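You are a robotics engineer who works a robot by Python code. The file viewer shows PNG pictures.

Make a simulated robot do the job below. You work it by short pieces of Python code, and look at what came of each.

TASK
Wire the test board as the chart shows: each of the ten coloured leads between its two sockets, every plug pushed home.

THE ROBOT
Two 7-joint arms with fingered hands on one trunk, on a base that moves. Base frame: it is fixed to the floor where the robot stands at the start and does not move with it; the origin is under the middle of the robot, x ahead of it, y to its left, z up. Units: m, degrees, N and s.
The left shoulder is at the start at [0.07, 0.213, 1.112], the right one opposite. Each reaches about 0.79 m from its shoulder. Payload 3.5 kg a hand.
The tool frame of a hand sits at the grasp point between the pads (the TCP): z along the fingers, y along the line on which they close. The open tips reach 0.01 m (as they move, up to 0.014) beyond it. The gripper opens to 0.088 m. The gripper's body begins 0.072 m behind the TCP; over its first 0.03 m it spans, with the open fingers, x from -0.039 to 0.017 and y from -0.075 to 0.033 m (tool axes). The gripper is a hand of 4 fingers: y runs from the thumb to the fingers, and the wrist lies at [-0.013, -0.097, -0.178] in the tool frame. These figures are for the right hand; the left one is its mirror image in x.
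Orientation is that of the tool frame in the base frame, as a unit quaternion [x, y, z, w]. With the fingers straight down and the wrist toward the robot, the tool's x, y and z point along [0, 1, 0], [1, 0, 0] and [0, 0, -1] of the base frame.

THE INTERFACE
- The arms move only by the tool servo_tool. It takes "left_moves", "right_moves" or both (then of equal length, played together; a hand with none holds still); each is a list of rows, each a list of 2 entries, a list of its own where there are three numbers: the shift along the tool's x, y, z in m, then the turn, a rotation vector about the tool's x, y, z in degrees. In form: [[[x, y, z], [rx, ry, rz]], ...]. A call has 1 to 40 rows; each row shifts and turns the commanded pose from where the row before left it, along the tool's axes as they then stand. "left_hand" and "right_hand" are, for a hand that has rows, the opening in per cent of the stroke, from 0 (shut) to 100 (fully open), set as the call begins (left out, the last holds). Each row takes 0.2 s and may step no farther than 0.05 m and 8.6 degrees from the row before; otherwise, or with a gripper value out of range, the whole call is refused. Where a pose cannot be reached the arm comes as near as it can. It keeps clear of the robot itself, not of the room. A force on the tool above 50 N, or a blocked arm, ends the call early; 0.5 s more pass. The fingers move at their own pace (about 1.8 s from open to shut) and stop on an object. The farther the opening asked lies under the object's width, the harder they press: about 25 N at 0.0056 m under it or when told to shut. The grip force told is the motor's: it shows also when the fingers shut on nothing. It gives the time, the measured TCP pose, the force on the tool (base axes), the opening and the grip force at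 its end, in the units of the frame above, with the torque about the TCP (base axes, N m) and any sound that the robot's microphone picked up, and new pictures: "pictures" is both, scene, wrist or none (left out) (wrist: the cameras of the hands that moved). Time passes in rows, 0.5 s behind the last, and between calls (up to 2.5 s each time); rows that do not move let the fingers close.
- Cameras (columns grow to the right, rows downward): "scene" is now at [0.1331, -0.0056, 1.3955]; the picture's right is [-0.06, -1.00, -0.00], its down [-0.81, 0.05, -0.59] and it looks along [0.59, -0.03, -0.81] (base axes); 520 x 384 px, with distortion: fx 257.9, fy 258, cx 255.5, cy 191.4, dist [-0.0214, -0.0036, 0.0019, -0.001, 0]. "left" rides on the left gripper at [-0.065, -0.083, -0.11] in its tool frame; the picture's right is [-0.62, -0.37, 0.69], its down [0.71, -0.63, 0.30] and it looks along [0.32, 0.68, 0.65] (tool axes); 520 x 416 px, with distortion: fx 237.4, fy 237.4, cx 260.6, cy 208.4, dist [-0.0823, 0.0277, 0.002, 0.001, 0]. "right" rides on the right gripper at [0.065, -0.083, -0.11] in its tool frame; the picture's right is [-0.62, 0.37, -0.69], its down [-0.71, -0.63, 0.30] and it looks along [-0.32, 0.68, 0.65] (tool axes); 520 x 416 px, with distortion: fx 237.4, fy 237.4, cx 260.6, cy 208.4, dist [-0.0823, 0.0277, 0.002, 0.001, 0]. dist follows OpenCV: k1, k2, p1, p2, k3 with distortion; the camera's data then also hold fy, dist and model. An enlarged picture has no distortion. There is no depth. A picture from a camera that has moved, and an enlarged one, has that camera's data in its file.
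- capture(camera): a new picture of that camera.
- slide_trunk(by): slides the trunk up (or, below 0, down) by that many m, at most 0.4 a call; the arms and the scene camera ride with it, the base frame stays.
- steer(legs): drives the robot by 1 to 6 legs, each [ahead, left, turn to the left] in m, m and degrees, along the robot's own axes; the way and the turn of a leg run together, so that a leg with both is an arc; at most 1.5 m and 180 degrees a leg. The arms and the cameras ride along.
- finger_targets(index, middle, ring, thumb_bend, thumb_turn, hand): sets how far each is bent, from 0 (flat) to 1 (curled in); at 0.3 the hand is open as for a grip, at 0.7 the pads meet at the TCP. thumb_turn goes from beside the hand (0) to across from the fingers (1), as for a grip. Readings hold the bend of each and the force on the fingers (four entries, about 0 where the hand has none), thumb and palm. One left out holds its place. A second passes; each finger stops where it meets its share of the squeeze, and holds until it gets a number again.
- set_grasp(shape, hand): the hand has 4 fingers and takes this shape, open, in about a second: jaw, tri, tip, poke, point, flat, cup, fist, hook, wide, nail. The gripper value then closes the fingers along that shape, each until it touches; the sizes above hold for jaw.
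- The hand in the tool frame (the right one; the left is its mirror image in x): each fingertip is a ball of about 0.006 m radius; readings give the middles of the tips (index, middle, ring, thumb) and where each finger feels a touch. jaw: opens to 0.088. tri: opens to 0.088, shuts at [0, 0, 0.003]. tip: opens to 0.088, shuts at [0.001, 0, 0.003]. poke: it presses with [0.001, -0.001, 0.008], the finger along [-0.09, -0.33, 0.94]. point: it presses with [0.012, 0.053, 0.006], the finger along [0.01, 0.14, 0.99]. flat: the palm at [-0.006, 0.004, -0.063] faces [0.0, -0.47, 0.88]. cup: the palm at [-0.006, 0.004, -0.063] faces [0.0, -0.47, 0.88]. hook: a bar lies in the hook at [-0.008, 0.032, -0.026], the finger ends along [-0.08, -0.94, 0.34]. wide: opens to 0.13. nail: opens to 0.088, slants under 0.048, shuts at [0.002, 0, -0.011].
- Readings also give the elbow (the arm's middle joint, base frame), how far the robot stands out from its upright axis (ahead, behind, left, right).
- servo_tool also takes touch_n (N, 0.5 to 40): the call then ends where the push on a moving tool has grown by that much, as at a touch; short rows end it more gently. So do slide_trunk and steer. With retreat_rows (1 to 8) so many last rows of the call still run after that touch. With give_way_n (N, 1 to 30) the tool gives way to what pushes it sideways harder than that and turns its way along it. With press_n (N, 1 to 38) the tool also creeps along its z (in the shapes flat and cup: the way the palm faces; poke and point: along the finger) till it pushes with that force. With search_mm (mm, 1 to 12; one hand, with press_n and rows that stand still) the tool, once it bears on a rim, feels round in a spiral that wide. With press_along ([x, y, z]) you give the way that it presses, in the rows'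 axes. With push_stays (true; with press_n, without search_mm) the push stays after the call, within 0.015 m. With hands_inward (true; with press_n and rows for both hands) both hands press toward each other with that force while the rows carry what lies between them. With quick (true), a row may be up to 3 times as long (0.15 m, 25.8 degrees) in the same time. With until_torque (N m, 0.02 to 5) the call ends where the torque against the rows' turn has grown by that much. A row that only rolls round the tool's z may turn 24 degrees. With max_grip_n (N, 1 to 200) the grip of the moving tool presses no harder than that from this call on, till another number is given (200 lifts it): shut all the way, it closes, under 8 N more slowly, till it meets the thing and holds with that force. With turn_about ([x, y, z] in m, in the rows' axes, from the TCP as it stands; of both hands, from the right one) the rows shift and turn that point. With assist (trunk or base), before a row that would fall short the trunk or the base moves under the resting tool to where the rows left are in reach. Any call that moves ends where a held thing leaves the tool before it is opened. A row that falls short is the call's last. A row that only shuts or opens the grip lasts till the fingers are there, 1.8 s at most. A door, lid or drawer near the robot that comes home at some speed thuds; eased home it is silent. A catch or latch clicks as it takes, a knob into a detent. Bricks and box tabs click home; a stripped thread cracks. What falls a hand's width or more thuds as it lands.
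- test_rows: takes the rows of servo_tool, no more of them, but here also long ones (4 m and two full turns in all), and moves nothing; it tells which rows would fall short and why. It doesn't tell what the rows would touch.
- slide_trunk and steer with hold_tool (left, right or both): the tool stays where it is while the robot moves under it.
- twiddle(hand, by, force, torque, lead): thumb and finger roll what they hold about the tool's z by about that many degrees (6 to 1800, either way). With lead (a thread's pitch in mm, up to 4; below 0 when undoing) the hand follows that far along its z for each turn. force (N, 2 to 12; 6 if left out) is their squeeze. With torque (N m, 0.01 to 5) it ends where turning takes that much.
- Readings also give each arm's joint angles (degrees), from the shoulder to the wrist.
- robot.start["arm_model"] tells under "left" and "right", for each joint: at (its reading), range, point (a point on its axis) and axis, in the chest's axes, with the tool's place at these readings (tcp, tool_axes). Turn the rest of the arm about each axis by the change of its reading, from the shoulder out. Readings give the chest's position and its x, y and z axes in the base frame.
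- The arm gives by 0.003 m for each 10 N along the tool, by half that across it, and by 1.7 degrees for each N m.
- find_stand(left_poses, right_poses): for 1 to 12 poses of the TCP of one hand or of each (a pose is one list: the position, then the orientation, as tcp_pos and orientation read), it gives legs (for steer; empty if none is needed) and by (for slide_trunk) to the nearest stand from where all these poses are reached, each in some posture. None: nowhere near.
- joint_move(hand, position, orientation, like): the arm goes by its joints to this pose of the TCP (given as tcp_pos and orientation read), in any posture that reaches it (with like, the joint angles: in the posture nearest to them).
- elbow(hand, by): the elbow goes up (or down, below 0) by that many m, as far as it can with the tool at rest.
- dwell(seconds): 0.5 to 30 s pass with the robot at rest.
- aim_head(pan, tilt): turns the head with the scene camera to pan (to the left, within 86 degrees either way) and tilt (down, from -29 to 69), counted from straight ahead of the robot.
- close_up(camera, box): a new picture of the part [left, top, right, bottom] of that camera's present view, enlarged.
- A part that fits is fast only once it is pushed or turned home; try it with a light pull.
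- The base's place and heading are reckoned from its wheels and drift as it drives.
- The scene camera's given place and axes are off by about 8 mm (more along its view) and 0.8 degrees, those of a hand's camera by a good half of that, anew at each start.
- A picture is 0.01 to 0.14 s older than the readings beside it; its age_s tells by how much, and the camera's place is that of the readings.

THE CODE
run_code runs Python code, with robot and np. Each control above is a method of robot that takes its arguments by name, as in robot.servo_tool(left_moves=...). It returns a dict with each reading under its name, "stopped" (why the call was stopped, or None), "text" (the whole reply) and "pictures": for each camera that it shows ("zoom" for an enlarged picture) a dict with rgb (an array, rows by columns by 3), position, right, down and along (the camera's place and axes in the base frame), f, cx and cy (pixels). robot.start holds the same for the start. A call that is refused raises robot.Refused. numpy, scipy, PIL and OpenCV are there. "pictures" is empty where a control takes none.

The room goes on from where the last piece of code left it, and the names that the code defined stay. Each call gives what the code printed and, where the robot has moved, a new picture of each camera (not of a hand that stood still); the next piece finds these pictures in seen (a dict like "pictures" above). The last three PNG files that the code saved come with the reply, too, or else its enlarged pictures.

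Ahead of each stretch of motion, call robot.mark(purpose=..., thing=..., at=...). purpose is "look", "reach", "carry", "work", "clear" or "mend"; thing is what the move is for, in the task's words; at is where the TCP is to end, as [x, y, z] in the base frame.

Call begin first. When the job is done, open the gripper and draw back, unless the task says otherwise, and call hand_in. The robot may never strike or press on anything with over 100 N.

Request:
begin()

```text
The code runs in /workdir/runs/start0.
time_s: 0.0
left_tcp_pos: [0.5377, 0.0713, 1.0838]
left_orientation: [0.707, 0.707, -0.001, -0.001]
left_contact_force: [0.7, -0.8, -1.0]
left_torque: [0.01, -0.01, -0.01]
left_grip_width: 0.0874
left_finger_force: 0.0
left_shape: jaw
left_bend: [0.3, 0.3, 0.3, 0.3, 0.97]
left_finger forces: [0.0, 0.0, 0.0, 0.1, 0.0, 0.0]
left_fingertips: [[-0.0045, 0.0488, 0.0011], [0.0088, 0.05, 0.0029], [0.0224, 0.0501, 0.0001], [0.0003, -0.0497, 0.0005]]
left_joint angles: [160.3, -1.7, 27.5, 100.9, 23.9, -23.3, 7.3]
left_elbow: [0.1936, 0.1913, 1.3784]
right_tcp_pos: [0.4253, -0.3685, 1.0163]
right_orientation: [0.707, 0.707, -0.001, 0.0]
right_contact_force: [0.2, -0.4, -0.4]
right_torque: [0.01, 0.01, 0.0]
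right_grip_width: 0.0873
right_finger_force: 0.1
right_shape: jaw
right_bend: [0.3, 0.3, 0.3, 0.3, 0.97]
right_finger forces: [0.0, 0.0, 0.0, 0.0, 0.0, 0.0]
right_fingertips: [[0.005, 0.0489, 0.0018], [-0.0091, 0.0501, 0.0035], [-0.0229, 0.0496, -0.0003], [0.0, -0.0503, 0.0007]]
right_joint angles: [158.4, -4.1, -51.6, 125.5, -44.3, -7.5, -23.5]
right_elbow: [0.196, -0.2124, 1.3826]
trunk travel left (down, up): [-0.675, 0.165]
robot x, y, heading: [0.0002, 0.0027, 0.1]
stands out: [0.601, 0.265, 0.272, 0.428]
chest position: [0.0034, -0.0009, 1.112]
chest axes: [[1.0, 0.0, -0.0026], [0.0, 1.0, 0.0008], [0.0026, -0.0008, 1.0]]
head pan, tilt: [-3.3, 53.7]
at 0 s; pictures: scene, right, left
```

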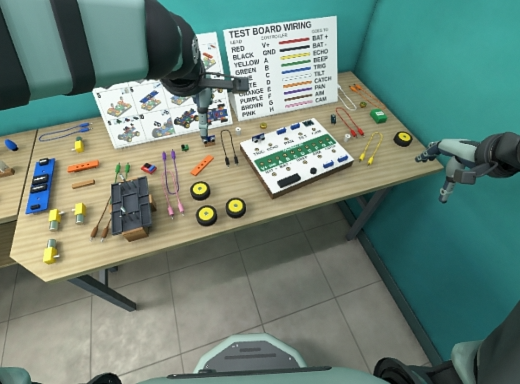

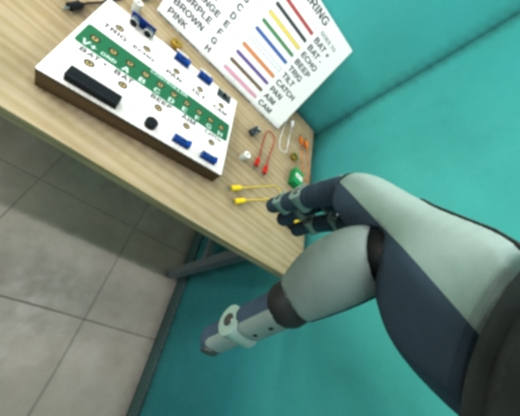

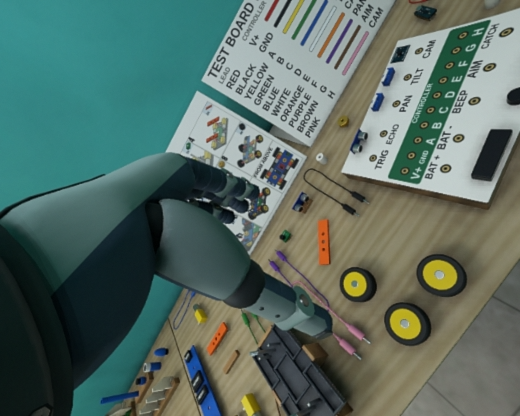

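```python
import json
print(robot.start.keys())
for k,v in robot.start['pictures'].items():
    print(k,{a:(b if a!='rgb' else b.shape) for a,b in v.items()})
print(robot.start['arm_model'])
r1=robot.close_up(camera='scene',box=[215,10,345,125])
r2=robot.close_up(camera='scene',box=[230,105,360,205])
r3=robot.close_up(camera='scene',box=[320,70,430,175])
print(r1['text'])
print({a:(b if a!='rgb' else b.shape) for a,b in r1['pictures']['zoom'].items()})
```

```text
dict_keys(['stopped', 'text', 'time_s', 'left_tcp_pos', 'left_orientation', 'left_contact_force', 'left_torque', 'left_grip_width', 'left_finger_force', 'left_shape', 'left_bend', 'left_finger forces', 'left_fingertips', 'left_joint angles', 'left_elbow', 'right_tcp_pos', 'right_orientation', 'right_contact_force', 'right_torque', 'right_grip_width', 'right_finger_force', 'right_shape', 'right_bend', 'right_finger forces', 'right_fingertips', 'right_joint angles', 'right_elbow', 'trunk travel left (down, up)', 'robot x, y, heading', 'stands out', 'chest position', 'chest axes', 'head pan, tilt', 'pictures', 'arm_model'])
scene {'position': array([ 0.1331, -0.0056,  1.3955]), 'right': array([-5.680e-02, -9.984e-01, -6.000e-04]), 'down': array([-0.8062,  0.0462, -0.5899]), 'along': array([ 0.589 , -0.033 , -0.8075]), 'f': 257.9, 'cx': 255.5, 'cy': 191.4, 'fy': 258.0, 'dist': array([-0.0214, -0.0036,  0.0019, -0.001 ,  0.    ]), 'model': 'radial', 'age_s': 0.023, 'rgb': (384, 520, 3)}
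right {'position': array([ 0.3423, -0.3028,  1.126 ]), 'right': array([ 0.3676, -0.6191,  0.6941]), 'down': array([-0.6306, -0.7145, -0.3033]), 'along': array([ 0.6835, -0.3262, -0.653 ]), 'f': 237.4, 'cx': 260.6, 'cy': 208.4, 'fy': 237.4, 'dist': array([-0.0823,  0.0277,  0.002 ,  0.001 ,  0.    ]), 'model': 'radial', 'age_s': 0.022, 'rgb': (416, 520, 3)}
left {'position': array([0.4543, 0.005 , 1.1918]), 'right': array([-0.3698, -0.619 , -0.6928]), 'down': array([-0.6301,  0.7151, -0.3026]), 'along': array([ 0.6828,  0.3246, -0.6545]), 'f': 237.4, 'cx': 260.6, 'cy': 208.4, 'fy': 237.4, 'dist': array([-0.0823,  0.0277,  0.002 ,  0.001 ,  0.    ]), 'model': 'radial', 'age_s': 0.022, 'rgb': (416, 520, 3)}
{'left': {'at': [160.26, -1.71, 27.53, 100.9, 23.92, -23.28, 7.3], 'range': [[-66.0, 170.0], [-23.0, 147.0], [-147.0, 147.0], [2.0, 144.0], [-84.0, 84.0], [-115.0, 115.0], [-172.0, 172.0]], 'point': [[0.0671, 0.1463, 0.0002], [0.0671, 0.2138, 0.0002], [0.0968, 0.2112, 0.0835], [0.19, 0.1918, 0.2691], [0.3708, 0.0891, 0.1872], [0.4336, 0.0854, 0.1515], [0.4669, 0.0854, 0.1077]], 'axis': [[0.0, -1.0, 0.0008], [-0.9421, 0.0003, 0.3353], [-0.3351, 0.0291, -0.9417], [0.4444, 0.8863, -0.1307], [0.4862, -0.116, 0.8661], [-0.1011, -0.992, -0.0761], [-0.6051, 0.0006, 0.7961]], 'slides': [False, False, False, False, False, False, False], 'tcp': [0.5312, 0.0727, -0.0259], 'tool_axes': [[0.0, 1.0, -0.0008], [1.0, 0.0, 0.0041], [0.0041, -0.0008, -1.0]]}, 'right': {'at': [158.41, -4.08, -51.59, 125.51, -44.29, -7.49, -23.55], 'range': [[-66.0, 170.0], [-23.0, 147.0], [-147.0, 147.0], [2.0, 144.0], [-84.0, 84.0], [-115.0, 115.0], [-172.0, 172.0]], 'point': [[0.0671, -0.1445, 0.0004], [0.0671, -0.212, 0.0005], [0.0994, -0.2057, 0.0827], [0.192, -0.2134, 0.2694], [0.2717, -0.3751, 0.1373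], [0.322, -0.3789, 0.0855], [0.3553, -0.379, 0.0417]], 'axis': [[0.0, -1.0, 0.0008], [0.9308, -0.0003, -0.3656], [0.3646, 0.0719, 0.9284], [0.7132, 0.6194, -0.3281], [-0.6446, 0.3956, -0.6542], [-0.3181, -0.9169, -0.241], [0.6053, -0.0008, -0.796]], 'slides': [False, False, False, False, False, False, False], 'tcp': [0.4196, -0.3665, -0.0919], 'tool_axes': [[0.0001, 1.0, -0.0009], [1.0, -0.0001, 0.0043], [0.0043, -0.0009, -1.0]]}}
3.25 times; it has an f, cx and cy of its own
{'position': array([ 0.1331, -0.0056,  1.3955]), 'right': array([-5.680e-02, -9.984e-01, -6.000e-04]), 'down': array([-0.8062,  0.0462, -0.5899]), 'along': array([ 0.589 , -0.033 , -0.8075]), 'f': 838.4, 'cx': 178.0, 'cy': 601.6, 'age_s': 0.023, 'rgb': (385, 520, 3)}
at 0 s; pictures: 002_zoom.png, 003_zoom.png, 004_zoom.png
```

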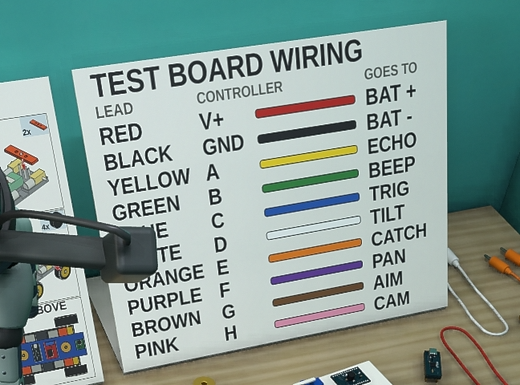

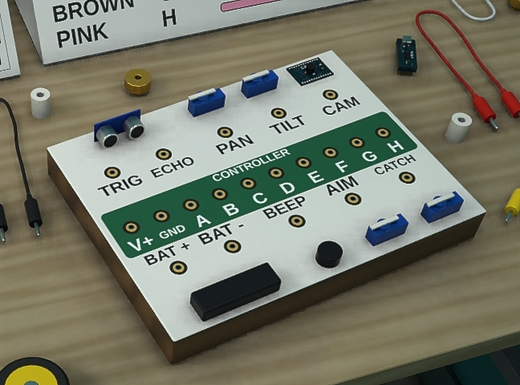

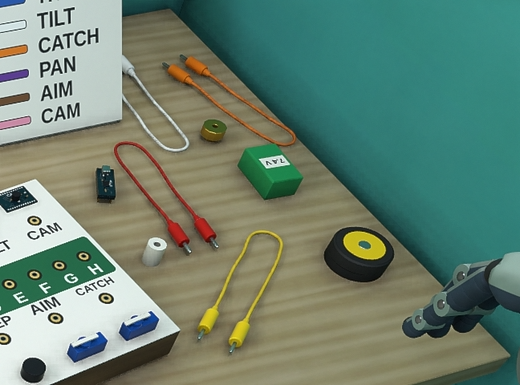

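```python
r1=robot.close_up(camera='scene',box=[140,120,270,235])
r2=robot.close_up(camera='scene',box=[60,140,190,255])
r3=robot.close_up(camera='scene',box=[0,100,130,200])
```

```text
at 0 s; pictures: 005_zoom.png, 006_zoom.png, 007_zoom.png
```

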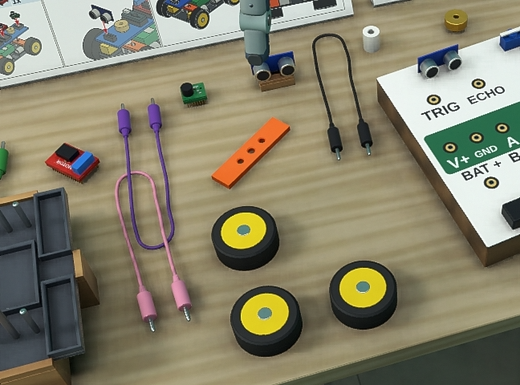

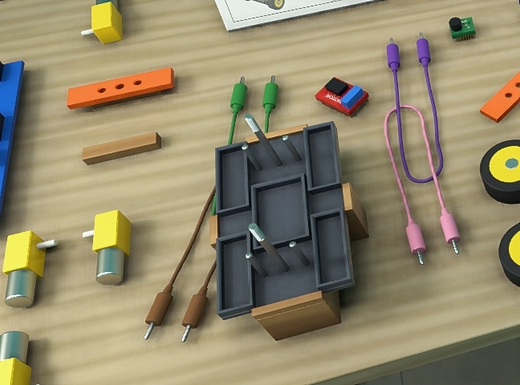

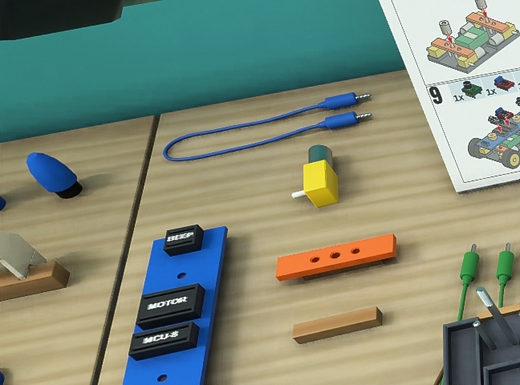

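```python
import cv2, os
from PIL import Image
from scipy.spatial.transform import Rotation as Rot
np.set_printoptions(precision=4,suppress=True,linewidth=150)
def ray(P,u,v):
    x=(u-P['cx'])/P['f']; y=(v-P['cy'])/P.get('fy',P['f'])
    if 'dist' in P and P['dist'] is not None:
        K=np.array([[P['f'],0,P['cx']],[0,P.get('fy',P['f']),P['cy']],[0,0,1]])
        x,y=cv2.undistortPoints(np.array([[[u,v]]],float),K,np.array(P['dist'],float))[0,0]
    d=x*np.array(P['right'])+y*np.array(P['down'])+np.array(P['along'])
    return np.array(P['position']),d/np.linalg.norm(d)
def proj(P,X):
    X=np.array(X,float)-P['position']
    x,y,z=X@P['right'],X@P['down'],X@P['along']
    x/=z;y/=z
    if 'dist' in P and P['dist'] is not None:
        k1,k2,p1,p2,k3=P['dist']; r2=x*x+y*y; s=1+k1*r2+k2*r2*r2+k3*r2**3
        x,y=x*s+2*p1*x*y+p2*(r2+2*x*x), y*s+p1*(r2+2*y*y)+2*p2*x*y
    return np.array([P['cx']+P['f']*x,P['cy']+P.get('fy',P['f'])*y]).T
def onz(P,u,v,z):
    o,d=ray(P,u,v); return o+d*(z-o[2])/d[2]
def tri(rays):
    A=np.zeros((3,3));b=np.zeros(3)
    for o,d in rays:
        M=np.eye(3)-np.outer(d,d);A+=M;b+=M@o
    X=np.linalg.solve(A,b)
    return X,[np.linalg.norm(np.cross(X-o,d)) for o,d in rays]
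def cu(cam,box):
    return robot.close_up(camera=cam,box=[float(b) for b in box])['pictures']['zoom']
Z={}
Z['s0']=cu('scene',[245,110,345,185])
Z['l0']=cu('left',[350,10,520,190])
Z['r0']=cu('right',[50,0,250,160])
for k in Z: print(k,{a:(b if a!='rgb' else b.shape) for a,b in Z[k].items()})
```

```text
s0 {'position': array([ 0.1331, -0.0056,  1.3955]), 'right': array([-0.0568, -0.9984, -0.0006]), 'down': array([-0.8062,  0.0462, -0.5899]), 'along': array([ 0.589 , -0.033 , -0.8075]), 'f': 1313.2, 'cx': 57.1, 'cy': 417.9, 'age_s': 0.023, 'rgb': (385, 520, 3)}
l0 {'position': array([0.4543, 0.005 , 1.1918]), 'right': array([-0.3698, -0.619 , -0.6928]), 'down': array([-0.6301,  0.7151, -0.3026]), 'along': array([ 0.6828,  0.3246, -0.6545]), 'f': 511.2, 'cx': -81.2, 'cy': 457.5, 'age_s': 0.022, 'rgb': (417, 520, 3)}
r0 {'position': array([ 0.3423, -0.3028,  1.126 ]), 'right': array([ 0.3676, -0.6191,  0.6941]), 'down': array([-0.6306, -0.7145, -0.3033]), 'along': array([ 0.6835, -0.3262, -0.653 ]), 'f': 566.1, 'cx': 541.5, 'cy': 533.1, 'age_s': 0.022, 'rgb': (417, 520, 3)}
at 0 s; pictures: 008_zoom.png, 009_zoom.png, 010_zoom.png
```

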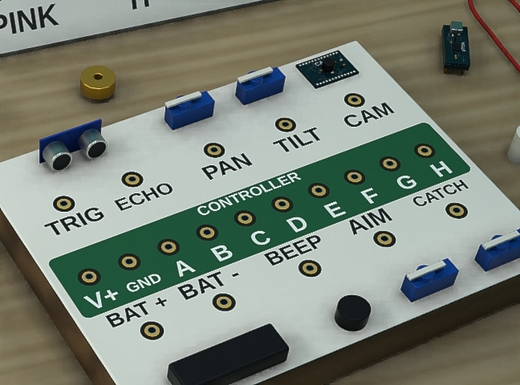

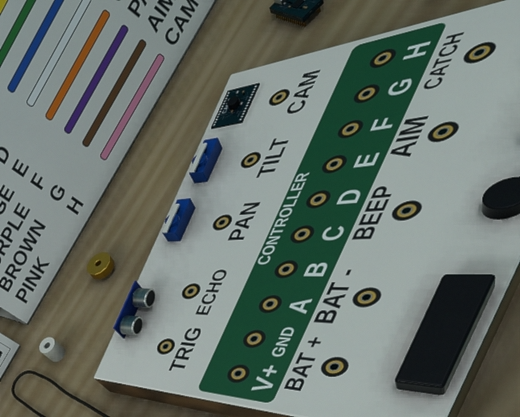

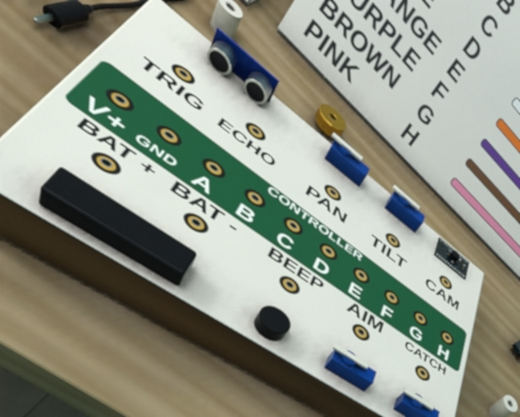

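```python
names=['V+','GND','A','B','C','D','E','F','G','H','TRIG','ECHO','PAN','TILT','CAM','BAT+','BAT-','BEEP','AIM','CATCH']
px={'s0':[(89,276),(128,261),(168,247),(207,232),(245,218),(283,204),(319,190),(354,177),(390,163),(424,151),(63,204),(132,179),(213,150),(286,125),(354,100),(152,330),(224,302),(310,268),(384,239),(456,210)],
'l0':[(238,373),(254,339),(270,304),(286,269),(302,234),(318,199),(335,164),(351,129),(367,93),(382,58),(166,346),(191,291),(223,222),(251,160),(280,97),(334,367),(367,297),(406,210),(443,131),(480,52)],
'r0':[(119,99),(168,134),(213,167),(254,197),(292,225),(328,251),(360,275),(391,297),(420,318),(447,338),(183,73),(256,131),(333,192),(392,240),(445,282),(106,162),(196,222),(289,285),(361,332),(422,372)]}
def ringc(rgb,u,v,r=11):
    im=rgb.astype(float)
    for it in range(3):
        x0,y0=int(round(u)),int(round(v))
        ys,xs=np.mgrid[max(0,y0-r):min(im.shape[0],y0+r+1),max(0,x0-r):min(im.shape[1],x0+r+1)]
        p=im[ys,xs]
        w=np.clip((p[...,0]-p[...,2])-15,0,None)*((xs-u)**2+(ys-v)**2<r*r)
        if w.sum()<=0: return np.array([u,v])
        u,v=(w*xs).sum()/w.sum(),(w*ys).sum()/w.sum()
    return np.array([u,v])
obs={k:np.array([ringc(Z[k]['rgb'],*p) for p in px[k]]) for k in px}
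for k in px: print(k,np.abs(obs[k]-np.array(px[k])).max())
S0={}
for i,n in enumerate(names):
    X,e=tri([ray(Z[k],*obs[k][i]) for k in px]); S0[n]=X
    X2,e2=tri([ray(Z[k],*obs[k][i]) for k in ['l0','r0']])
    print(n,X,np.round(np.array(e)*1000,1),X2,np.round(np.array(e2)*1000,1))
```

```text
s0 1.3858872845831343
l0 0.8790296840089127
r0 1.7317302665969692
V+ [ 0.6657 -0.0594  0.7965] [8.5 4.  7.5] [ 0.6625 -0.062   0.7944] [4.1 4.1]
GND [ 0.6772 -0.085   0.7967] [8.2 4.2 7.4] [ 0.674  -0.0877  0.7949] [4.3 4.3]
A [ 0.6887 -0.1105  0.7966] [7.9 4.3 7.3] [ 0.6855 -0.1132  0.7951] [4.4 4.4]
B [ 0.7001 -0.1361  0.7966] [7.7 4.4 7.2] [ 0.6969 -0.1387  0.7953] [4.4 4.4]
C [ 0.7116 -0.1616  0.7965] [7.5 4.5 7.1] [ 0.7084 -0.1642  0.7954] [4.5 4.5]
D [ 0.723  -0.187   0.7965] [7.3 4.6 7. ] [ 0.7199 -0.1896  0.7955] [4.5 4.5]
E [ 0.7347 -0.2128  0.7963] [7.  4.7 6.9] [ 0.7317 -0.2152  0.7955] [4.6 4.6]
F [ 0.7461 -0.2382  0.7962] [6.9 4.8 6.7] [ 0.7432 -0.2407  0.7955] [4.6 4.6]
G [ 0.7579 -0.264   0.796 ] [6.8 4.8 6.6] [ 0.755  -0.2665  0.7954] [4.6 4.6]
H [ 0.7694 -0.2897  0.7959] [6.6 4.9 6.5] [ 0.7667 -0.2921  0.7954] [4.6 4.6]
TRIG [ 0.7294 -0.047   0.7956] [8.4 3.8 7.9] [ 0.7259 -0.0492  0.7936] [4.4 4.4]
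ECHO [ 0.7498 -0.0928  0.7957] [7.9 4.1 7.7] [ 0.7462 -0.095   0.7942] [4.6 4.6]
PAN [ 0.7753 -0.1494  0.7955] [7.4 4.3 7.5] [ 0.7717 -0.1516  0.7945] [4.7 4.7]
TILT [ 0.7984 -0.2007  0.7954] [7.  4.5 7.2] [ 0.7948 -0.2027  0.7947] [4.8 4.8]
CAM [ 0.8217 -0.2521  0.7952] [6.5 4.7 6.9] [ 0.8182 -0.254   0.7947] [4.8 4.8]
BAT+ [ 0.6214 -0.0941  0.7974] [8.4 4.3 7.3] [ 0.6184 -0.0972  0.7954] [4. 4.]
BAT- [ 0.6417 -0.1396  0.7975] [7.9 4.6 7.1] [ 0.6388 -0.1426  0.7961] [4.3 4.3]
BEEP [ 0.6672 -0.196   0.7973] [7.5 4.8 6.9] [ 0.6643 -0.199   0.7963] [4.4 4.4]
AIM [ 0.6902 -0.2471  0.797 ] [7.2 4.9 6.6] [ 0.6875 -0.25    0.7962] [4.4 4.4]
CATCH [ 0.713  -0.2982  0.7969] [7.  5.1 6.4] [ 0.7107 -0.3012  0.7962] [4.5 4.5]
at 0 s; pictures: none, as the robot has not moved
```

```python
Z['s1']=cu('scene',[205,125,265,175])
Z['l1']=cu('left',[295,160,385,230])
Z['r1']=cu('right',[215,120,315,215])
```

```text
at 0 s; pictures: 011_zoom.png, 012_zoom.png, 013_zoom.png
```

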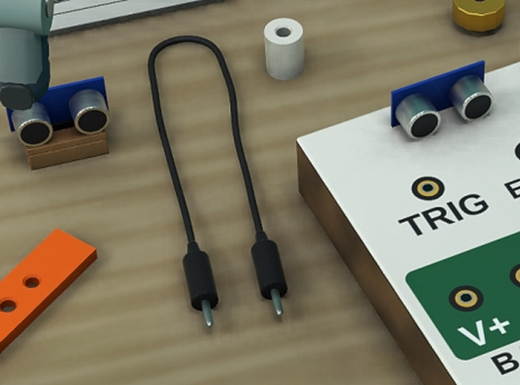

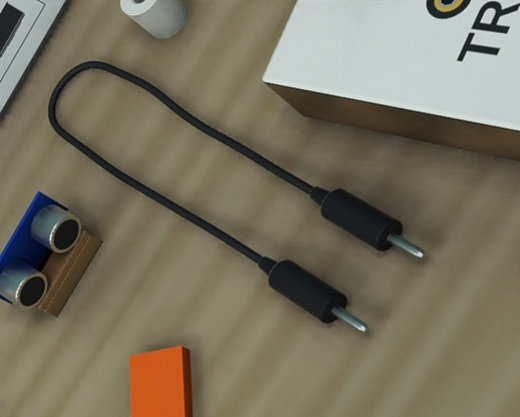

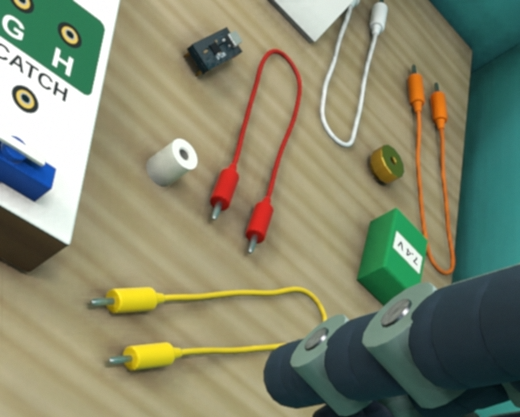

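```python
Z['s2']=cu('scene',[335,105,405,172])
Z['l2']=cu('left',[260,240,400,370])
Z['s3']=cu('scene',[150,145,210,225])
```

```text
at 0 s; pictures: 014_zoom.png, 015_zoom.png, 016_zoom.png
```

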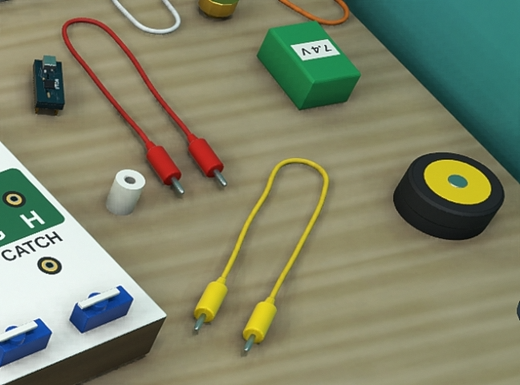

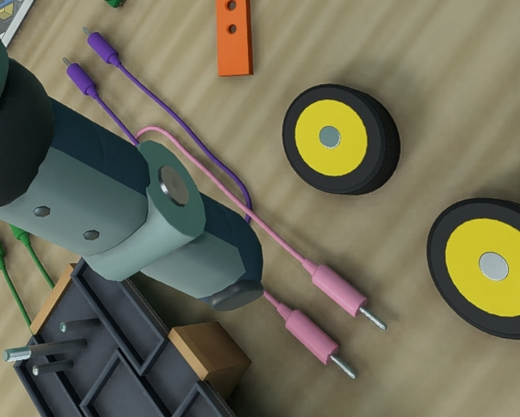

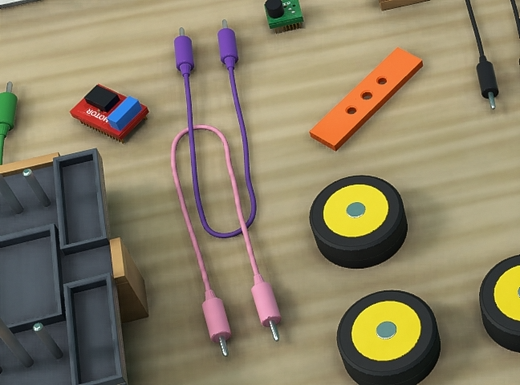

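```python
from scipy.optimize import least_squares
OBS=[]  # (pointname, camname, P(meta), u, v, stand)
def meta(P): return {k:v for k,v in P.items() if k!='rgb'}
def addobs(n,cam,P,uv,stand=0): OBS.append((n,cam,meta(P),float(uv[0]),float(uv[1]),stand))
cam_of={'s':'scene','l':'left','r':'right'}
for k in px:
    for i,n in enumerate(names): addobs(n,cam_of[k[0]],Z[k],obs[k][i])
for n,k,uv in [('bk1tip','s1',(210,325)),('bk2tip','s1',(279,315)),('bk1tip','l1',(367,330)),('bk2tip','l1',(423,256)),
               ('cornerBL','s1',(297,139)),('cornerBL','l1',(263,80)),('cornerBLb','s1',(299,190)),('cornerBLb','l1',(305,116)),
               ('ye1tip','s2',(195,333)),('ye2tip','s2',(245,353)),('ye1tip','r1',(88,304)),('ye2tip','r1',(107,362)),
               ('rd1tip','s2',(182,193)),('rd2tip','s2',(225,186)),('rd1tip','r1',(213,220)),('rd2tip','r1',(250,253)),
               ('sp2','s2',(130,180)),('sp2','r1',(184,154)),('cornerFR','s2',(165,317)),('cornerFR','r1',(70,244)),
               ('pk1tip','s3',(224,356)),('pk2tip','s3',(277,340)),('pk1tip','l2',(354,377)),('pk2tip','l2',(385,328)),
               ('w1','s3',(356,210)),('w1','l2',(329,137)),('w2','s3',(386,330)),('w2','l2',(493,266)),
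               ('pu1tip','s3',(181,28)),('pu2tip','s3',(224,20)),('pu1tip','l2',(65,59)),('pu2tip','l2',(85,29))]:
    addobs(n,cam_of[k[0]],Z[k],uv)
CAL={c:np.zeros(6) for c in ['scene','left','right']}
def corr(P,cam,cal=None):
    c=(CAL if cal is None else cal)[cam]
    R=np.array([P['right'],P['down'],P['along']]).T
    U,_,Vt=np.linalg.svd(R);R=U@Vt
    R2=R@Rot.from_rotvec(c[3:]).as_matrix()
    Q=dict(P);Q['position']=np.array(P['position'])+R@c[:3];Q['right'],Q['down'],Q['along']=R2.T
    return Q
def bundle():
    pts=sorted({o[0] for o in OBS}); idx={n:i for i,n in enumerate(pts)}
    X0=np.array([tri([ray(corr(o[2],o[1]),o[3],o[4]) for o in OBS if o[0]==n])[0] for n in pts])
    cams=['scene','left','right']
    def f(x):
        cal={c:x[6*i:6*i+6] for i,c in enumerate(cams)}; X=x[18:].reshape(-1,3); r=[]
        for n,c,P,u,v,s in OBS:
            r+=list((proj(corr(P,c,cal),X[idx[n]])-[u,v])/(0.4 if n in names else 1.2))
        for c in cams:
            st,sr=(0.005,np.radians(0.5)) if c=='scene' else (0.003,np.radians(0.3))
            r+=list(cal[c][:3]/st)+list(cal[c][3:]/sr)
        zs=np.array([X[idx[n],2] for n in names]); r+=list((zs-zs.mean())/0.0002)
        return np.array(r)
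    x0=np.concatenate([CAL[c] for c in cams]+[X0.ravel()])
    s=least_squares(f,x0,x_scale=0.001)
    for i,c in enumerate(cams): CAL[c]=s.x[6*i:6*i+6]
    print('cost',s.cost,len(s.fun))
    return {n:s.x[18:].reshape(-1,3)[i] for n,i in idx.items()}
PT=bundle()
for c in CAL: print(c,CAL[c][:3]*1000,np.degrees(CAL[c][3:]))
for n in PT: print(n,PT[n])
```

```text
cost 13.434808251907716 222
scene [ 2.1166 -2.9308 -3.804 ] [-0.8052  0.4802 -0.9281]
left [2.7079 2.4955 1.1797] [ 0.2225 -0.0137  0.1805]
right [ 1.6437 -1.8179  0.0249] [0.4057 0.0961 0.436 ]
A [ 0.6816 -0.1122  0.8033]
AIM [ 0.6837 -0.247   0.8033]
B [ 0.6929 -0.1374  0.8033]
BAT+ [ 0.6161 -0.0961  0.8033]
BAT- [ 0.6362 -0.141   0.8034]
BEEP [ 0.6612 -0.1967  0.8033]
C [ 0.7041 -0.1625  0.8033]
CAM [ 0.811  -0.2512  0.8033]
CATCH [ 0.7062 -0.2974  0.8034]
D [ 0.7154 -0.1875  0.8033]
E [ 0.7268 -0.2129  0.8033]
ECHO [ 0.7407 -0.0947  0.8033]
F [ 0.738  -0.2379  0.8033]
G [ 0.7494 -0.2633  0.8033]
GND [ 0.6703 -0.0871  0.8033]
H [ 0.7607 -0.2885  0.8033]
PAN [ 0.7657 -0.1504  0.8033]
TILT [ 0.7883 -0.2007  0.8033]
TRIG [ 0.7206 -0.0498  0.8033]
V+ [ 0.6589 -0.0619  0.8033]
bk1tip [0.6715 0.0423 0.7767]
bk2tip [0.6785 0.0139 0.7737]
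cornerBL [0.7515 0.0047 0.8032]
cornerBLb [0.7476 0.0047 0.7765]
cornerFR [ 0.6699 -0.3561  0.7992]
pk1tip [0.4928 0.1946 0.7724]
pk2tip [0.5019 0.1655 0.7733]
pu1tip [0.7503 0.2577 0.7773]
pu2tip [0.7544 0.2283 0.7799]
rd1tip [ 0.7981 -0.4119  0.7697]
rd2tip [ 0.8036 -0.4411  0.7702]
sp2 [ 0.7915 -0.3713  0.7881]
w1 [0.5814 0.1237 0.7901]
w2 [0.4964 0.1001 0.7896]
ye1tip [ 0.681  -0.3863  0.7708]
ye2tip [ 0.6651 -0.4111  0.7704]
at 0 s; pictures: none, as the robot has not moved
```

```python
def ortho(pics,z,xr,yr,res=0.001,grid=0.1):
    xs=np.arange(xr[1],xr[0],-res); ys=np.arange(yr[1],yr[0],-res)
    Xg,Yg=np.meshgrid(xs,ys,indexing='ij'); W=np.stack([Xg.ravel(),Yg.ravel(),np.full(Xg.size,z)],1)
    out=np.zeros(Xg.shape+(3,),np.uint8)
    for cam,P in pics:
        Q=corr(P,cam); uv=proj(Q,W).astype(np.float32).reshape(Xg.shape+(2,))
        h,w=P['rgb'].shape[:2]; m=(uv[...,0]>=0)&(uv[...,0]<=w-1)&(uv[...,1]>=0)&(uv[...,1]<=h-1)&(((W-Q['position'])@Q['along']).reshape(Xg.shape)>0)
        im=cv2.remap(np.ascontiguousarray(P['rgb']),uv[...,0],uv[...,1],cv2.INTER_LINEAR); out[m]=im[m]
    if grid:
        for gx in np.arange(np.ceil(xr[0]/grid)*grid,xr[1],grid):
            r=int(round((xr[1]-gx)/res)); cv2.line(out,(0,r),(out.shape[1],r),(255,255,0),1) if False else None
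            cv2.putText(out,'%.2f'%gx,(2,r-2),0,0.4,(255,0,0),1)
            for gy in np.arange(np.ceil(yr[0]/grid)*grid,yr[1],grid):
                c=int(round((yr[1]-gy)/res)); cv2.drawMarker(out,(c,r),(255,0,0),cv2.MARKER_CROSS,7,1)
        for gy in np.arange(np.ceil(yr[0]/grid)*grid,yr[1],grid):
            c=int(round((yr[1]-gy)/res)); cv2.putText(out,'%.2f'%gy,(c-14,12),0,0.4,(255,0,0),1)
    return out
tiles=[]
for x in range(0,440,110):
    for y in (55,130,205):
        tiles.append(('scene',cu('scene',[x,y,x+120,y+85])))
M0=ortho(tiles,0.772,(0.25,1.2),(-0.75,0.85),0.001)
Image.fromarray(M0).save('map0.png')
```

```text
at 0 s; pictures: map0.png
```

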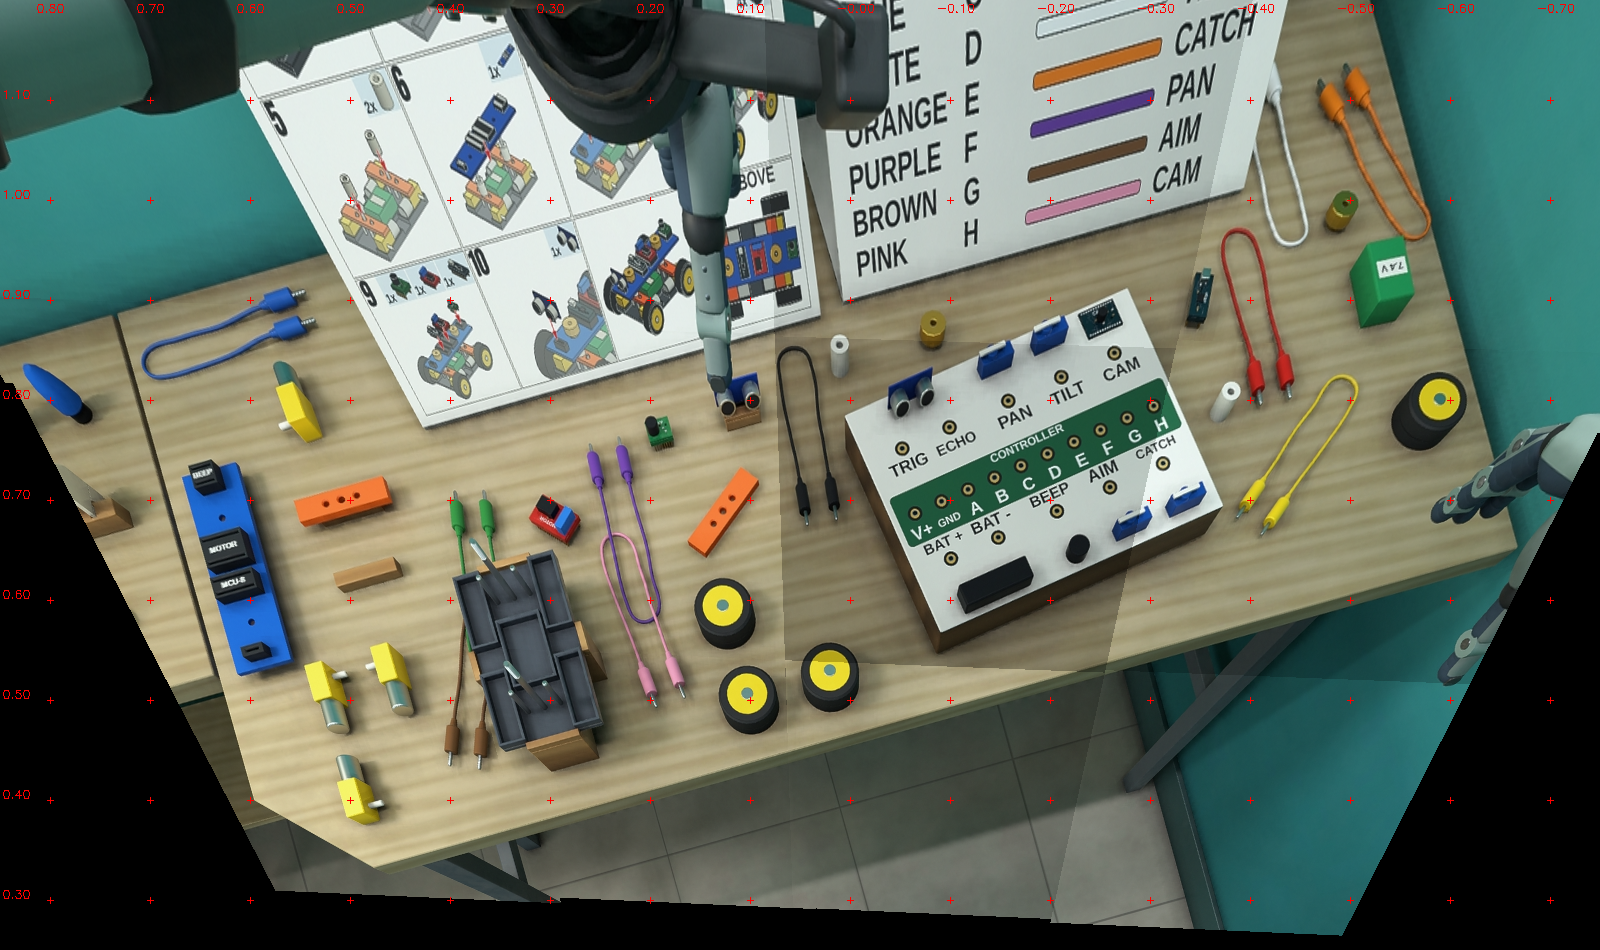

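```python
import time
Q=corr(Z['l1'],'left')
zc=0.773
for nm,a,b in [('body',(324,201),(396,238)),('pin',(392,238),(424,256)),('dia',(366,204),(352,236)),('boot',(310,192),(326,201)),('body1',(271,272),(342,310)),('pin1',(337,311),(368,330)),('pindia',(409,242),(404,252)),('cord',(251,151),(247,158))]:
    print(nm,np.linalg.norm(onz(Q,*a,zc)-onz(Q,*b,zc)))
pts=[(312,192),(250,155),(195,122),(150,89),(115,70),(92,65),(68,76),(53,100),(56,125),(80,147),(140,187),(200,224),(262,262)]
W=np.array([onz(Q,*p,0.769) for p in pts]);print('cord length',np.linalg.norm(np.diff(W,axis=0),axis=1).sum())
Z['s4']=cu('scene',[300,0,440,105])
Z['r4']=cu('right',[240,0,400,170])
Z['s5']=cu('scene',[320,140,520,384])
```

```text
body 0.030126331256640222
pin 0.012838937857557051
dia 0.011785093725564551
boot 0.00728101162177592
body1 0.030492928597463467
pin1 0.012937633922543166
pindia 0.0036201105597914165
cord 0.002895084894890436
cord length 0.2800496124054519
at 0 s; pictures: 029_zoom.png, 030_zoom.png, 031_zoom.png
```

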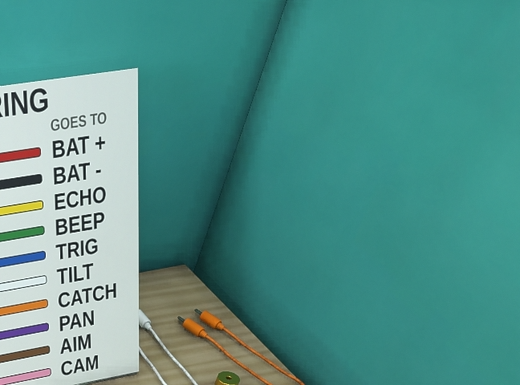

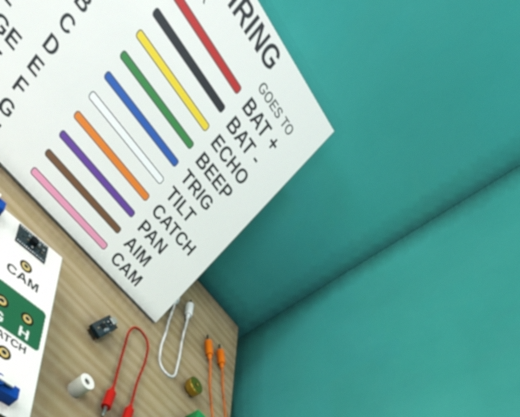

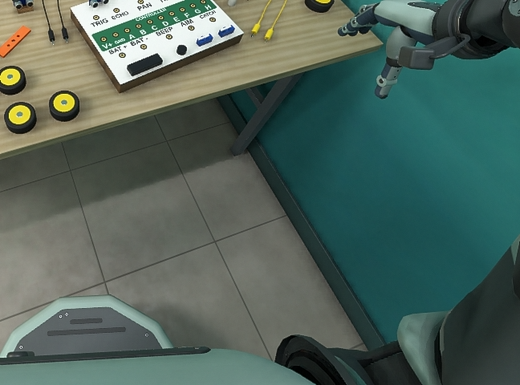

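```python
ZT=0.767
S=corr(robot.start['pictures']['scene'],'scene')
Q5=corr(Z['s5'],'scene');Q4=corr(Z['s4'],'scene');R4=corr(Z['r4'],'right')
e1=onz(Q5,382,44,ZT);e2=onz(Q5,0,153,ZT);e3=onz(S,49,281,ZT)
print(e1,e2,e3)
d=e3-e1;TY=np.arctan2(d[1],d[0])-np.pi/2;print('yaw',np.degrees(TY))
def T(p): 
    p=np.array(p,float);c,s=np.cos(TY),np.sin(TY);return np.array([c*p[0]+s*p[1],-s*p[0]+c*p[1],*p[2:]])
def Ti(p): 
    p=np.array(p,float);c,s=np.cos(TY),np.sin(TY);return np.array([c*p[0]-s*p[1],s*p[0]+c*p[1],*p[2:]])
print('front right',T(e1),T(e2),T(e3))
print('back right corner',T(onz(Q4,186,264,ZT)),T(onz(R4,238,326,ZT)))
print('chart top right',[T(x) if i==0 else x for i,x in enumerate(tri([ray(Q4,137,68),ray(R4,334,130)]))])
print('chart bot right',[T(x) if i==0 else x for i,x in enumerate(tri([ray(Q4,139,372),ray(R4,156,322)]))])
print('wall corner line')
for a in [(287,0),(240,140),(196,268)]:
    o,dd=ray(Q4,*a);print(T(o),T(dd)/np.linalg.norm(dd[:2]))
for a in [(520,165),(380,251),(245,335)]:
    o,dd=ray(R4,*a);print(T(o),T(dd)/np.linalg.norm(dd[:2]))
o1,d1=ray(Q4,240,140);o2,d2=ray(R4,380,251)
t=np.linalg.solve(np.array([d1[:2],-d2[:2]]).T,(o2-o1)[:2]);print('corner',T(o1+t[0]*d1))
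print('baseboard floor',T(onz(Q5,285,215,0)),T(onz(Q5,360,345,0)),'leg foot',T(onz(Q5,236,155,0)))
for z in (0.15,0.25,0.35):print('base',z,onz(Q5,85,296,z),onz(Q5,172,345,z),onz(Q5,0,355,z))
for n in names: print(n,T(PT[n]))
```

```text
[ 0.6562 -0.6689  0.767 ] [0.4326 0.1332 0.767 ] [0.3357 0.4722 0.767 ]
yaw 15.683956739649897
front right [ 0.4509 -0.8214  0.767 ] [0.4525 0.0113 0.767 ] [0.4509 0.3639 0.767 ]
back right corner [ 1.063 -0.833  0.767] [ 1.0651 -0.8311  0.767 ]
chart top right [array([ 1.0116, -0.6493,  1.0313]), [np.float64(0.0006144230268122961), np.float64(0.0006144230268124508)]]
chart bot right [array([ 0.8644, -0.6503,  0.7744]), [np.float64(0.0005959186341034016), np.float64(0.0005959186341035511)]]
wall corner line
[ 0.1261 -0.0434  1.4003] [ 0.7579 -0.6524 -0.2783]
[ 0.1261 -0.0434  1.4003] [ 0.7573 -0.6531 -0.3902]
[ 0.1261 -0.0434  1.4003] [ 0.7573 -0.6531 -0.5188]
[ 0.2495 -0.3843  1.1277] [ 0.868  -0.4966  0.0485]
[ 0.2495 -0.3843  1.1277] [ 0.8678 -0.4968 -0.1359]
[ 0.2495 -0.3843  1.1277] [ 0.8668 -0.4986 -0.3844]
corner [ 1.0583 -0.8473  0.92  ]
baseboard floor [ 0.2958 -0.8421  0.    ] [-0.1058 -0.8314  0.    ] leg foot [ 0.5548 -0.7946  0.    ]
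base 0.15 [ 0.2742 -0.0084  0.15  ] [ 0.1484 -0.236   0.15  ] [0.1486 0.2186 0.15  ]
base 0.25 [ 0.263  -0.0084  0.25  ] [ 0.1472 -0.2177  0.25  ] [0.1474 0.2005 0.25  ]
base 0.35 [ 0.2517 -0.0083  0.35  ] [ 0.146  -0.1995  0.35  ] [0.1462 0.1824 0.35  ]
V+ [ 0.6177 -0.2377  0.8033]
GND [ 0.6218 -0.2651  0.8033]
A [ 0.6259 -0.2923  0.8033]
B [ 0.6299 -0.3196  0.8033]
C [ 0.634  -0.3468  0.8033]
D [ 0.6381 -0.3739  0.8033]
E [ 0.6422 -0.4014  0.8033]
F [ 0.6462 -0.4285  0.8033]
G [ 0.6504 -0.4561  0.8033]
H [ 0.6544 -0.4834  0.8033]
TRIG [ 0.6803 -0.2427  0.8033]
ECHO [ 0.6875 -0.2914  0.8033]
PAN [ 0.6966 -0.3518  0.8033]
TILT [ 0.7047 -0.4064  0.8033]
CAM [ 0.7129 -0.4611  0.8033]
BAT+ [ 0.5671 -0.2591  0.8033]
BAT- [ 0.5744 -0.3077  0.8034]
BEEP [ 0.5834 -0.3681  0.8033]
AIM [ 0.5915 -0.4226  0.8033]
CATCH [ 0.5995 -0.4773  0.8034]
at 0 s; pictures: none, as the robot has not moved
```

```python
AM=robot.start['arm_model']
class Arm:
    def __init__(s,h):
        m=AM[h];s.h=h;s.q0=np.array(m['at']);s.lim=np.array(m['range']);s.P=np.array(m['point']);A=np.array(m['axis']);s.A=A/np.linalg.norm(A,axis=1)[:,None]
        s.t=np.array(m['tcp']);R=np.array(m['tool_axes']).T;U,_,Vt=np.linalg.svd(R);s.R=U@Vt
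        s.K=[np.array([[0,-a[2],a[1]],[a[2],0,-a[0]],[-a[1],a[0],0]]) for a in s.A];s.K2=[k@k for k in s.K]
    def fk(s,q):
        R=np.eye(3);t=np.zeros(3);P=[];A=[]
        d=np.radians(np.array(q)-s.q0)
        for i in range(7):
            P.append(R@s.P[i]+t);A.append(R@s.A[i])
            Ri=np.eye(3)+np.sin(d[i])*s.K[i]+(1-np.cos(d[i]))*s.K2[i]
            t=t+R@(s.P[i]-Ri@s.P[i]);R=R@Ri
        return R@s.t+t,R@s.R,np.array(P),np.array(A)
    def ik(s,p,R,q,it=60,margin=3):
        q=np.array(q,float);lo=s.lim[:,0]+margin;hi=s.lim[:,1]-margin
        for k in range(it):
            t,Rc,P,A=s.fk(q)
            e=np.concatenate([p-t,0.2*Rot.from_matrix(R@Rc.T).as_rotvec()])
            if np.linalg.norm(e)<2e-4:break
            J=np.vstack([np.cross(A,t-P).T,0.2*A.T]);free=np.ones(7,bool)
            for _ in range(3):
                Jf=J*free;dq=Jf.T@np.linalg.solve(Jf@Jf.T+1e-4*np.eye(6),e);dq=np.degrees(dq)
                bad=((q<=lo+1e-6)&(dq<0))|((q>=hi-1e-6)&(dq>0))
                if not bad.any():break
                free&=~bad
            m=np.abs(dq).max()
            if m>20:dq*=20/m
            q=np.clip(q+dq,lo,hi)
        return q,np.linalg.norm(e)
ARM={h:Arm(h) for h in('left','right')}
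ST=robot.start
for h in ARM:
    t,R,P,A=ARM[h].fk(ST[h+'_joint angles']);C=np.array(ST['chest axes']).T
    print(h,C@t+ST['chest position'],ST[h+'_tcp_pos'],'elbow',C@P[3]+ST['chest position'],ST[h+'_elbow'])
    print(' joints in tool frame',((P-t)@R)[3:],(A@R)[4:])
    print(' zero pose',ARM[h].fk(np.zeros(7))[2],ARM[h].fk(np.zeros(7))[3],ARM[h].fk(np.zeros(7))[:2])
Z['h1']=cu('scene',[405,115,520,215])
Z['h2']=cu('scene',[140,20,290,160])
```

```text
left [0.5346 0.072  1.0851] [0.5377, 0.0713, 1.0838] elbow [0.1939 0.1907 1.3808] [0.1936, 0.1913, 1.3784]
 joints in tool frame [[ 0.1188 -0.3401 -0.2964]
 [ 0.0162 -0.1595 -0.2137]
 [ 0.0126 -0.0969 -0.1778]
 [ 0.0126 -0.0638 -0.1339]] [[-0.1167  0.4895 -0.8642]
 [-0.9919 -0.1014  0.0765]
 [-0.     -0.6019 -0.7986]]
 zero pose [[ 0.0671  0.1463  0.0002]
 [ 0.0671  0.2138  0.0001]
 [ 0.0673  0.2137 -0.0884]
 [ 0.039   0.2135 -0.295 ]
 [ 0.0684  0.2133 -0.5166]
 [ 0.0687  0.2132 -0.5889]
 [ 0.0688  0.2132 -0.6439]] [[ 0.     -1.      0.0008]
 [ 1.      0.      0.0026]
 [-0.0026  0.0008  1.    ]
 [-0.      1.     -0.0009]
 [ 1.      0.0001  0.0026]
 [ 0.0001 -1.      0.0009]
 [-0.0026  0.0009  1.    ]] (array([ 0.0395,  0.2005, -0.7893]), array([[-0.    ,  0.8001, -0.5998],
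       [ 1.    , -0.0005, -0.0007],
       [-0.0009, -0.5998, -0.8001]]))
right [ 0.4228 -0.3673  1.0188] [0.4253, -0.3685, 1.0163] elbow [ 0.1961 -0.2144  1.3807] [0.196, -0.2124, 1.3826]
 joints in tool frame [[ 0.1528 -0.2262 -0.3623]
 [-0.0088 -0.1469 -0.2298]
 [-0.0126 -0.0968 -0.1778]
 [-0.0126 -0.0637 -0.1339]] [[ 0.3953 -0.6476  0.6514]
 [-0.9171 -0.3184  0.24  ]
 [-0.      0.6019  0.7986]]
 zero pose [[ 0.0671 -0.1445  0.0004]
 [ 0.0671 -0.212   0.0004]
 [ 0.0673 -0.2121 -0.0881]
 [ 0.039  -0.2123 -0.2947]
 [ 0.0685 -0.2124 -0.5163]
 [ 0.0687 -0.2124 -0.5886]
 [ 0.0689 -0.2125 -0.6436]] [[ 0.     -1.      0.0008]
 [-1.     -0.     -0.0025]
 [ 0.0026 -0.0008 -1.    ]
 [-0.      1.     -0.0008]
 [-1.     -0.0001 -0.0025]
 [ 0.0001 -1.      0.0007]
 [ 0.0026 -0.0007 -1.    ]] (array([ 0.0396, -0.2   , -0.789 ]), array([[-0.0001,  0.8001, -0.5998],
       [ 1.    , -0.0003, -0.0006],
       [-0.0007, -0.5998, -0.8001]]))
at 0 s; pictures: 032_zoom.png, 033_zoom.png
```

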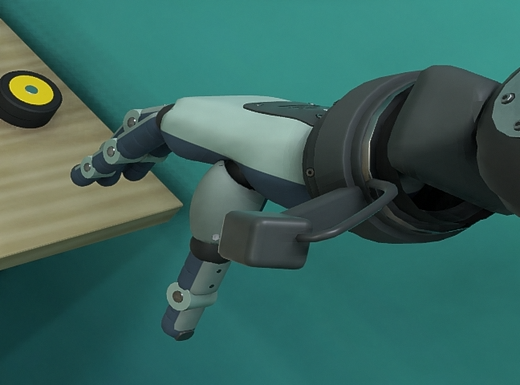

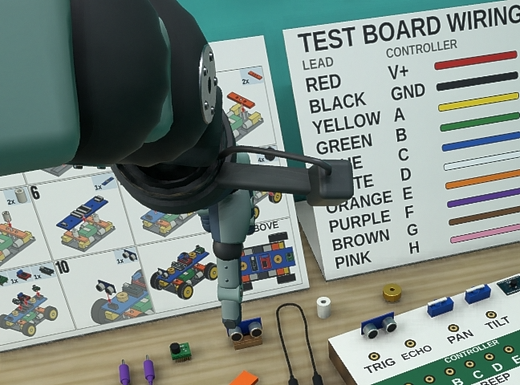

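```python
DOWN=np.array([0,0,-1.])
def hv(az): az=np.radians(az);return np.array([np.cos(az),np.sin(az),0.])
SG={'right':1,'left':-1}
def Rpick(h,az,a):
    p=hv(az);a=np.radians(a);z=np.sin(a)*p+np.cos(a)*DOWN;x=SG[h]*(-np.cos(a)*p+np.sin(a)*DOWN);return np.array([x,np.cross(z,x),z]).T
def Rins(h,laz,a):
    l=hv(laz);a=np.radians(a);z=np.sin(a)*DOWN-np.cos(a)*l;x=SG[h]*(-np.cos(a)*DOWN-np.sin(a)*l);return np.array([x,np.cross(z,x),z]).T
def Rz(d): return Rot.from_euler('z',d,degrees=True).as_matrix()
rng=np.random.default_rng(0)
def seeds(h,n=10):
    A=ARM[h];sg=SG[h]
    L=[[30,30,-20*sg,80,0,0,0],[70,50,-50*sg,90,0,0,0],[120,30,-50*sg,100,0,0,0],list(A.q0)]
    return L+[A.lim[:,0]+(A.lim[:,1]-A.lim[:,0])*rng.uniform(0.15,0.85,7) for _ in range(n)]
def sols(h,pT,RT,stand,n=8):
    # pT,RT in bench frame; stand=(u,v,yaw,chest z)
    Rb=Rz(stand[2]);o=np.array([stand[0],stand[1],stand[3]])
    p=Rb.T@(pT-o);R=Rb.T@RT;out=[]
    for s in seeds(h,n):
        q,e=ARM[h].ik(p,R,s,it=50)
        if e<1e-3: out.append(q)
    return out
t0=time.time()
stand=(0.22,-0.25,0,1.15)
for h in('right','left'):
    print(h,'insert')
    for n in ('V+','D','H'):
        p=T(PT[n])+[0,0,0.025]
        print(' ',n,[ (az,len(sols(h,p,Rins(h,az,45),stand))) for az in range(-180,180,30)])
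print(time.time()-t0)
```

```text
right insert
  V+ [(-180, 0), (-150, 0), (-120, 7), (-90, 10), (-60, 8), (-30, 8), (0, 8), (30, 5), (60, 0), (90, 0), (120, 0), (150, 0)]
  D [(-180, 0), (-150, 3), (-120, 11), (-90, 10), (-60, 11), (-30, 8), (0, 9), (30, 7), (60, 3), (90, 2), (120, 0), (150, 0)]
  H [(-180, 6), (-150, 9), (-120, 10), (-90, 10), (-60, 7), (-30, 8), (0, 8), (30, 4), (60, 6), (90, 1), (120, 6), (150, 7)]
left insert
  V+ [(-180, 0), (-150, 0), (-120, 0), (-90, 0), (-60, 0), (-30, 10), (0, 8), (30, 7), (60, 7), (90, 10), (120, 8), (150, 3)]
  D [(-180, 0), (-150, 0), (-120, 0), (-90, 0), (-60, 0), (-30, 0), (0, 6), (30, 8), (60, 10), (90, 7), (120, 8), (150, 0)]
  H [(-180, 0), (-150, 0), (-120, 0), (-90, 0), (-60, 0), (-30, 0), (0, 0), (30, 5), (60, 9), (90, 10), (120, 11), (150, 0)]
13.424193143844604
at 0 s; pictures: none, as the robot has not moved
```

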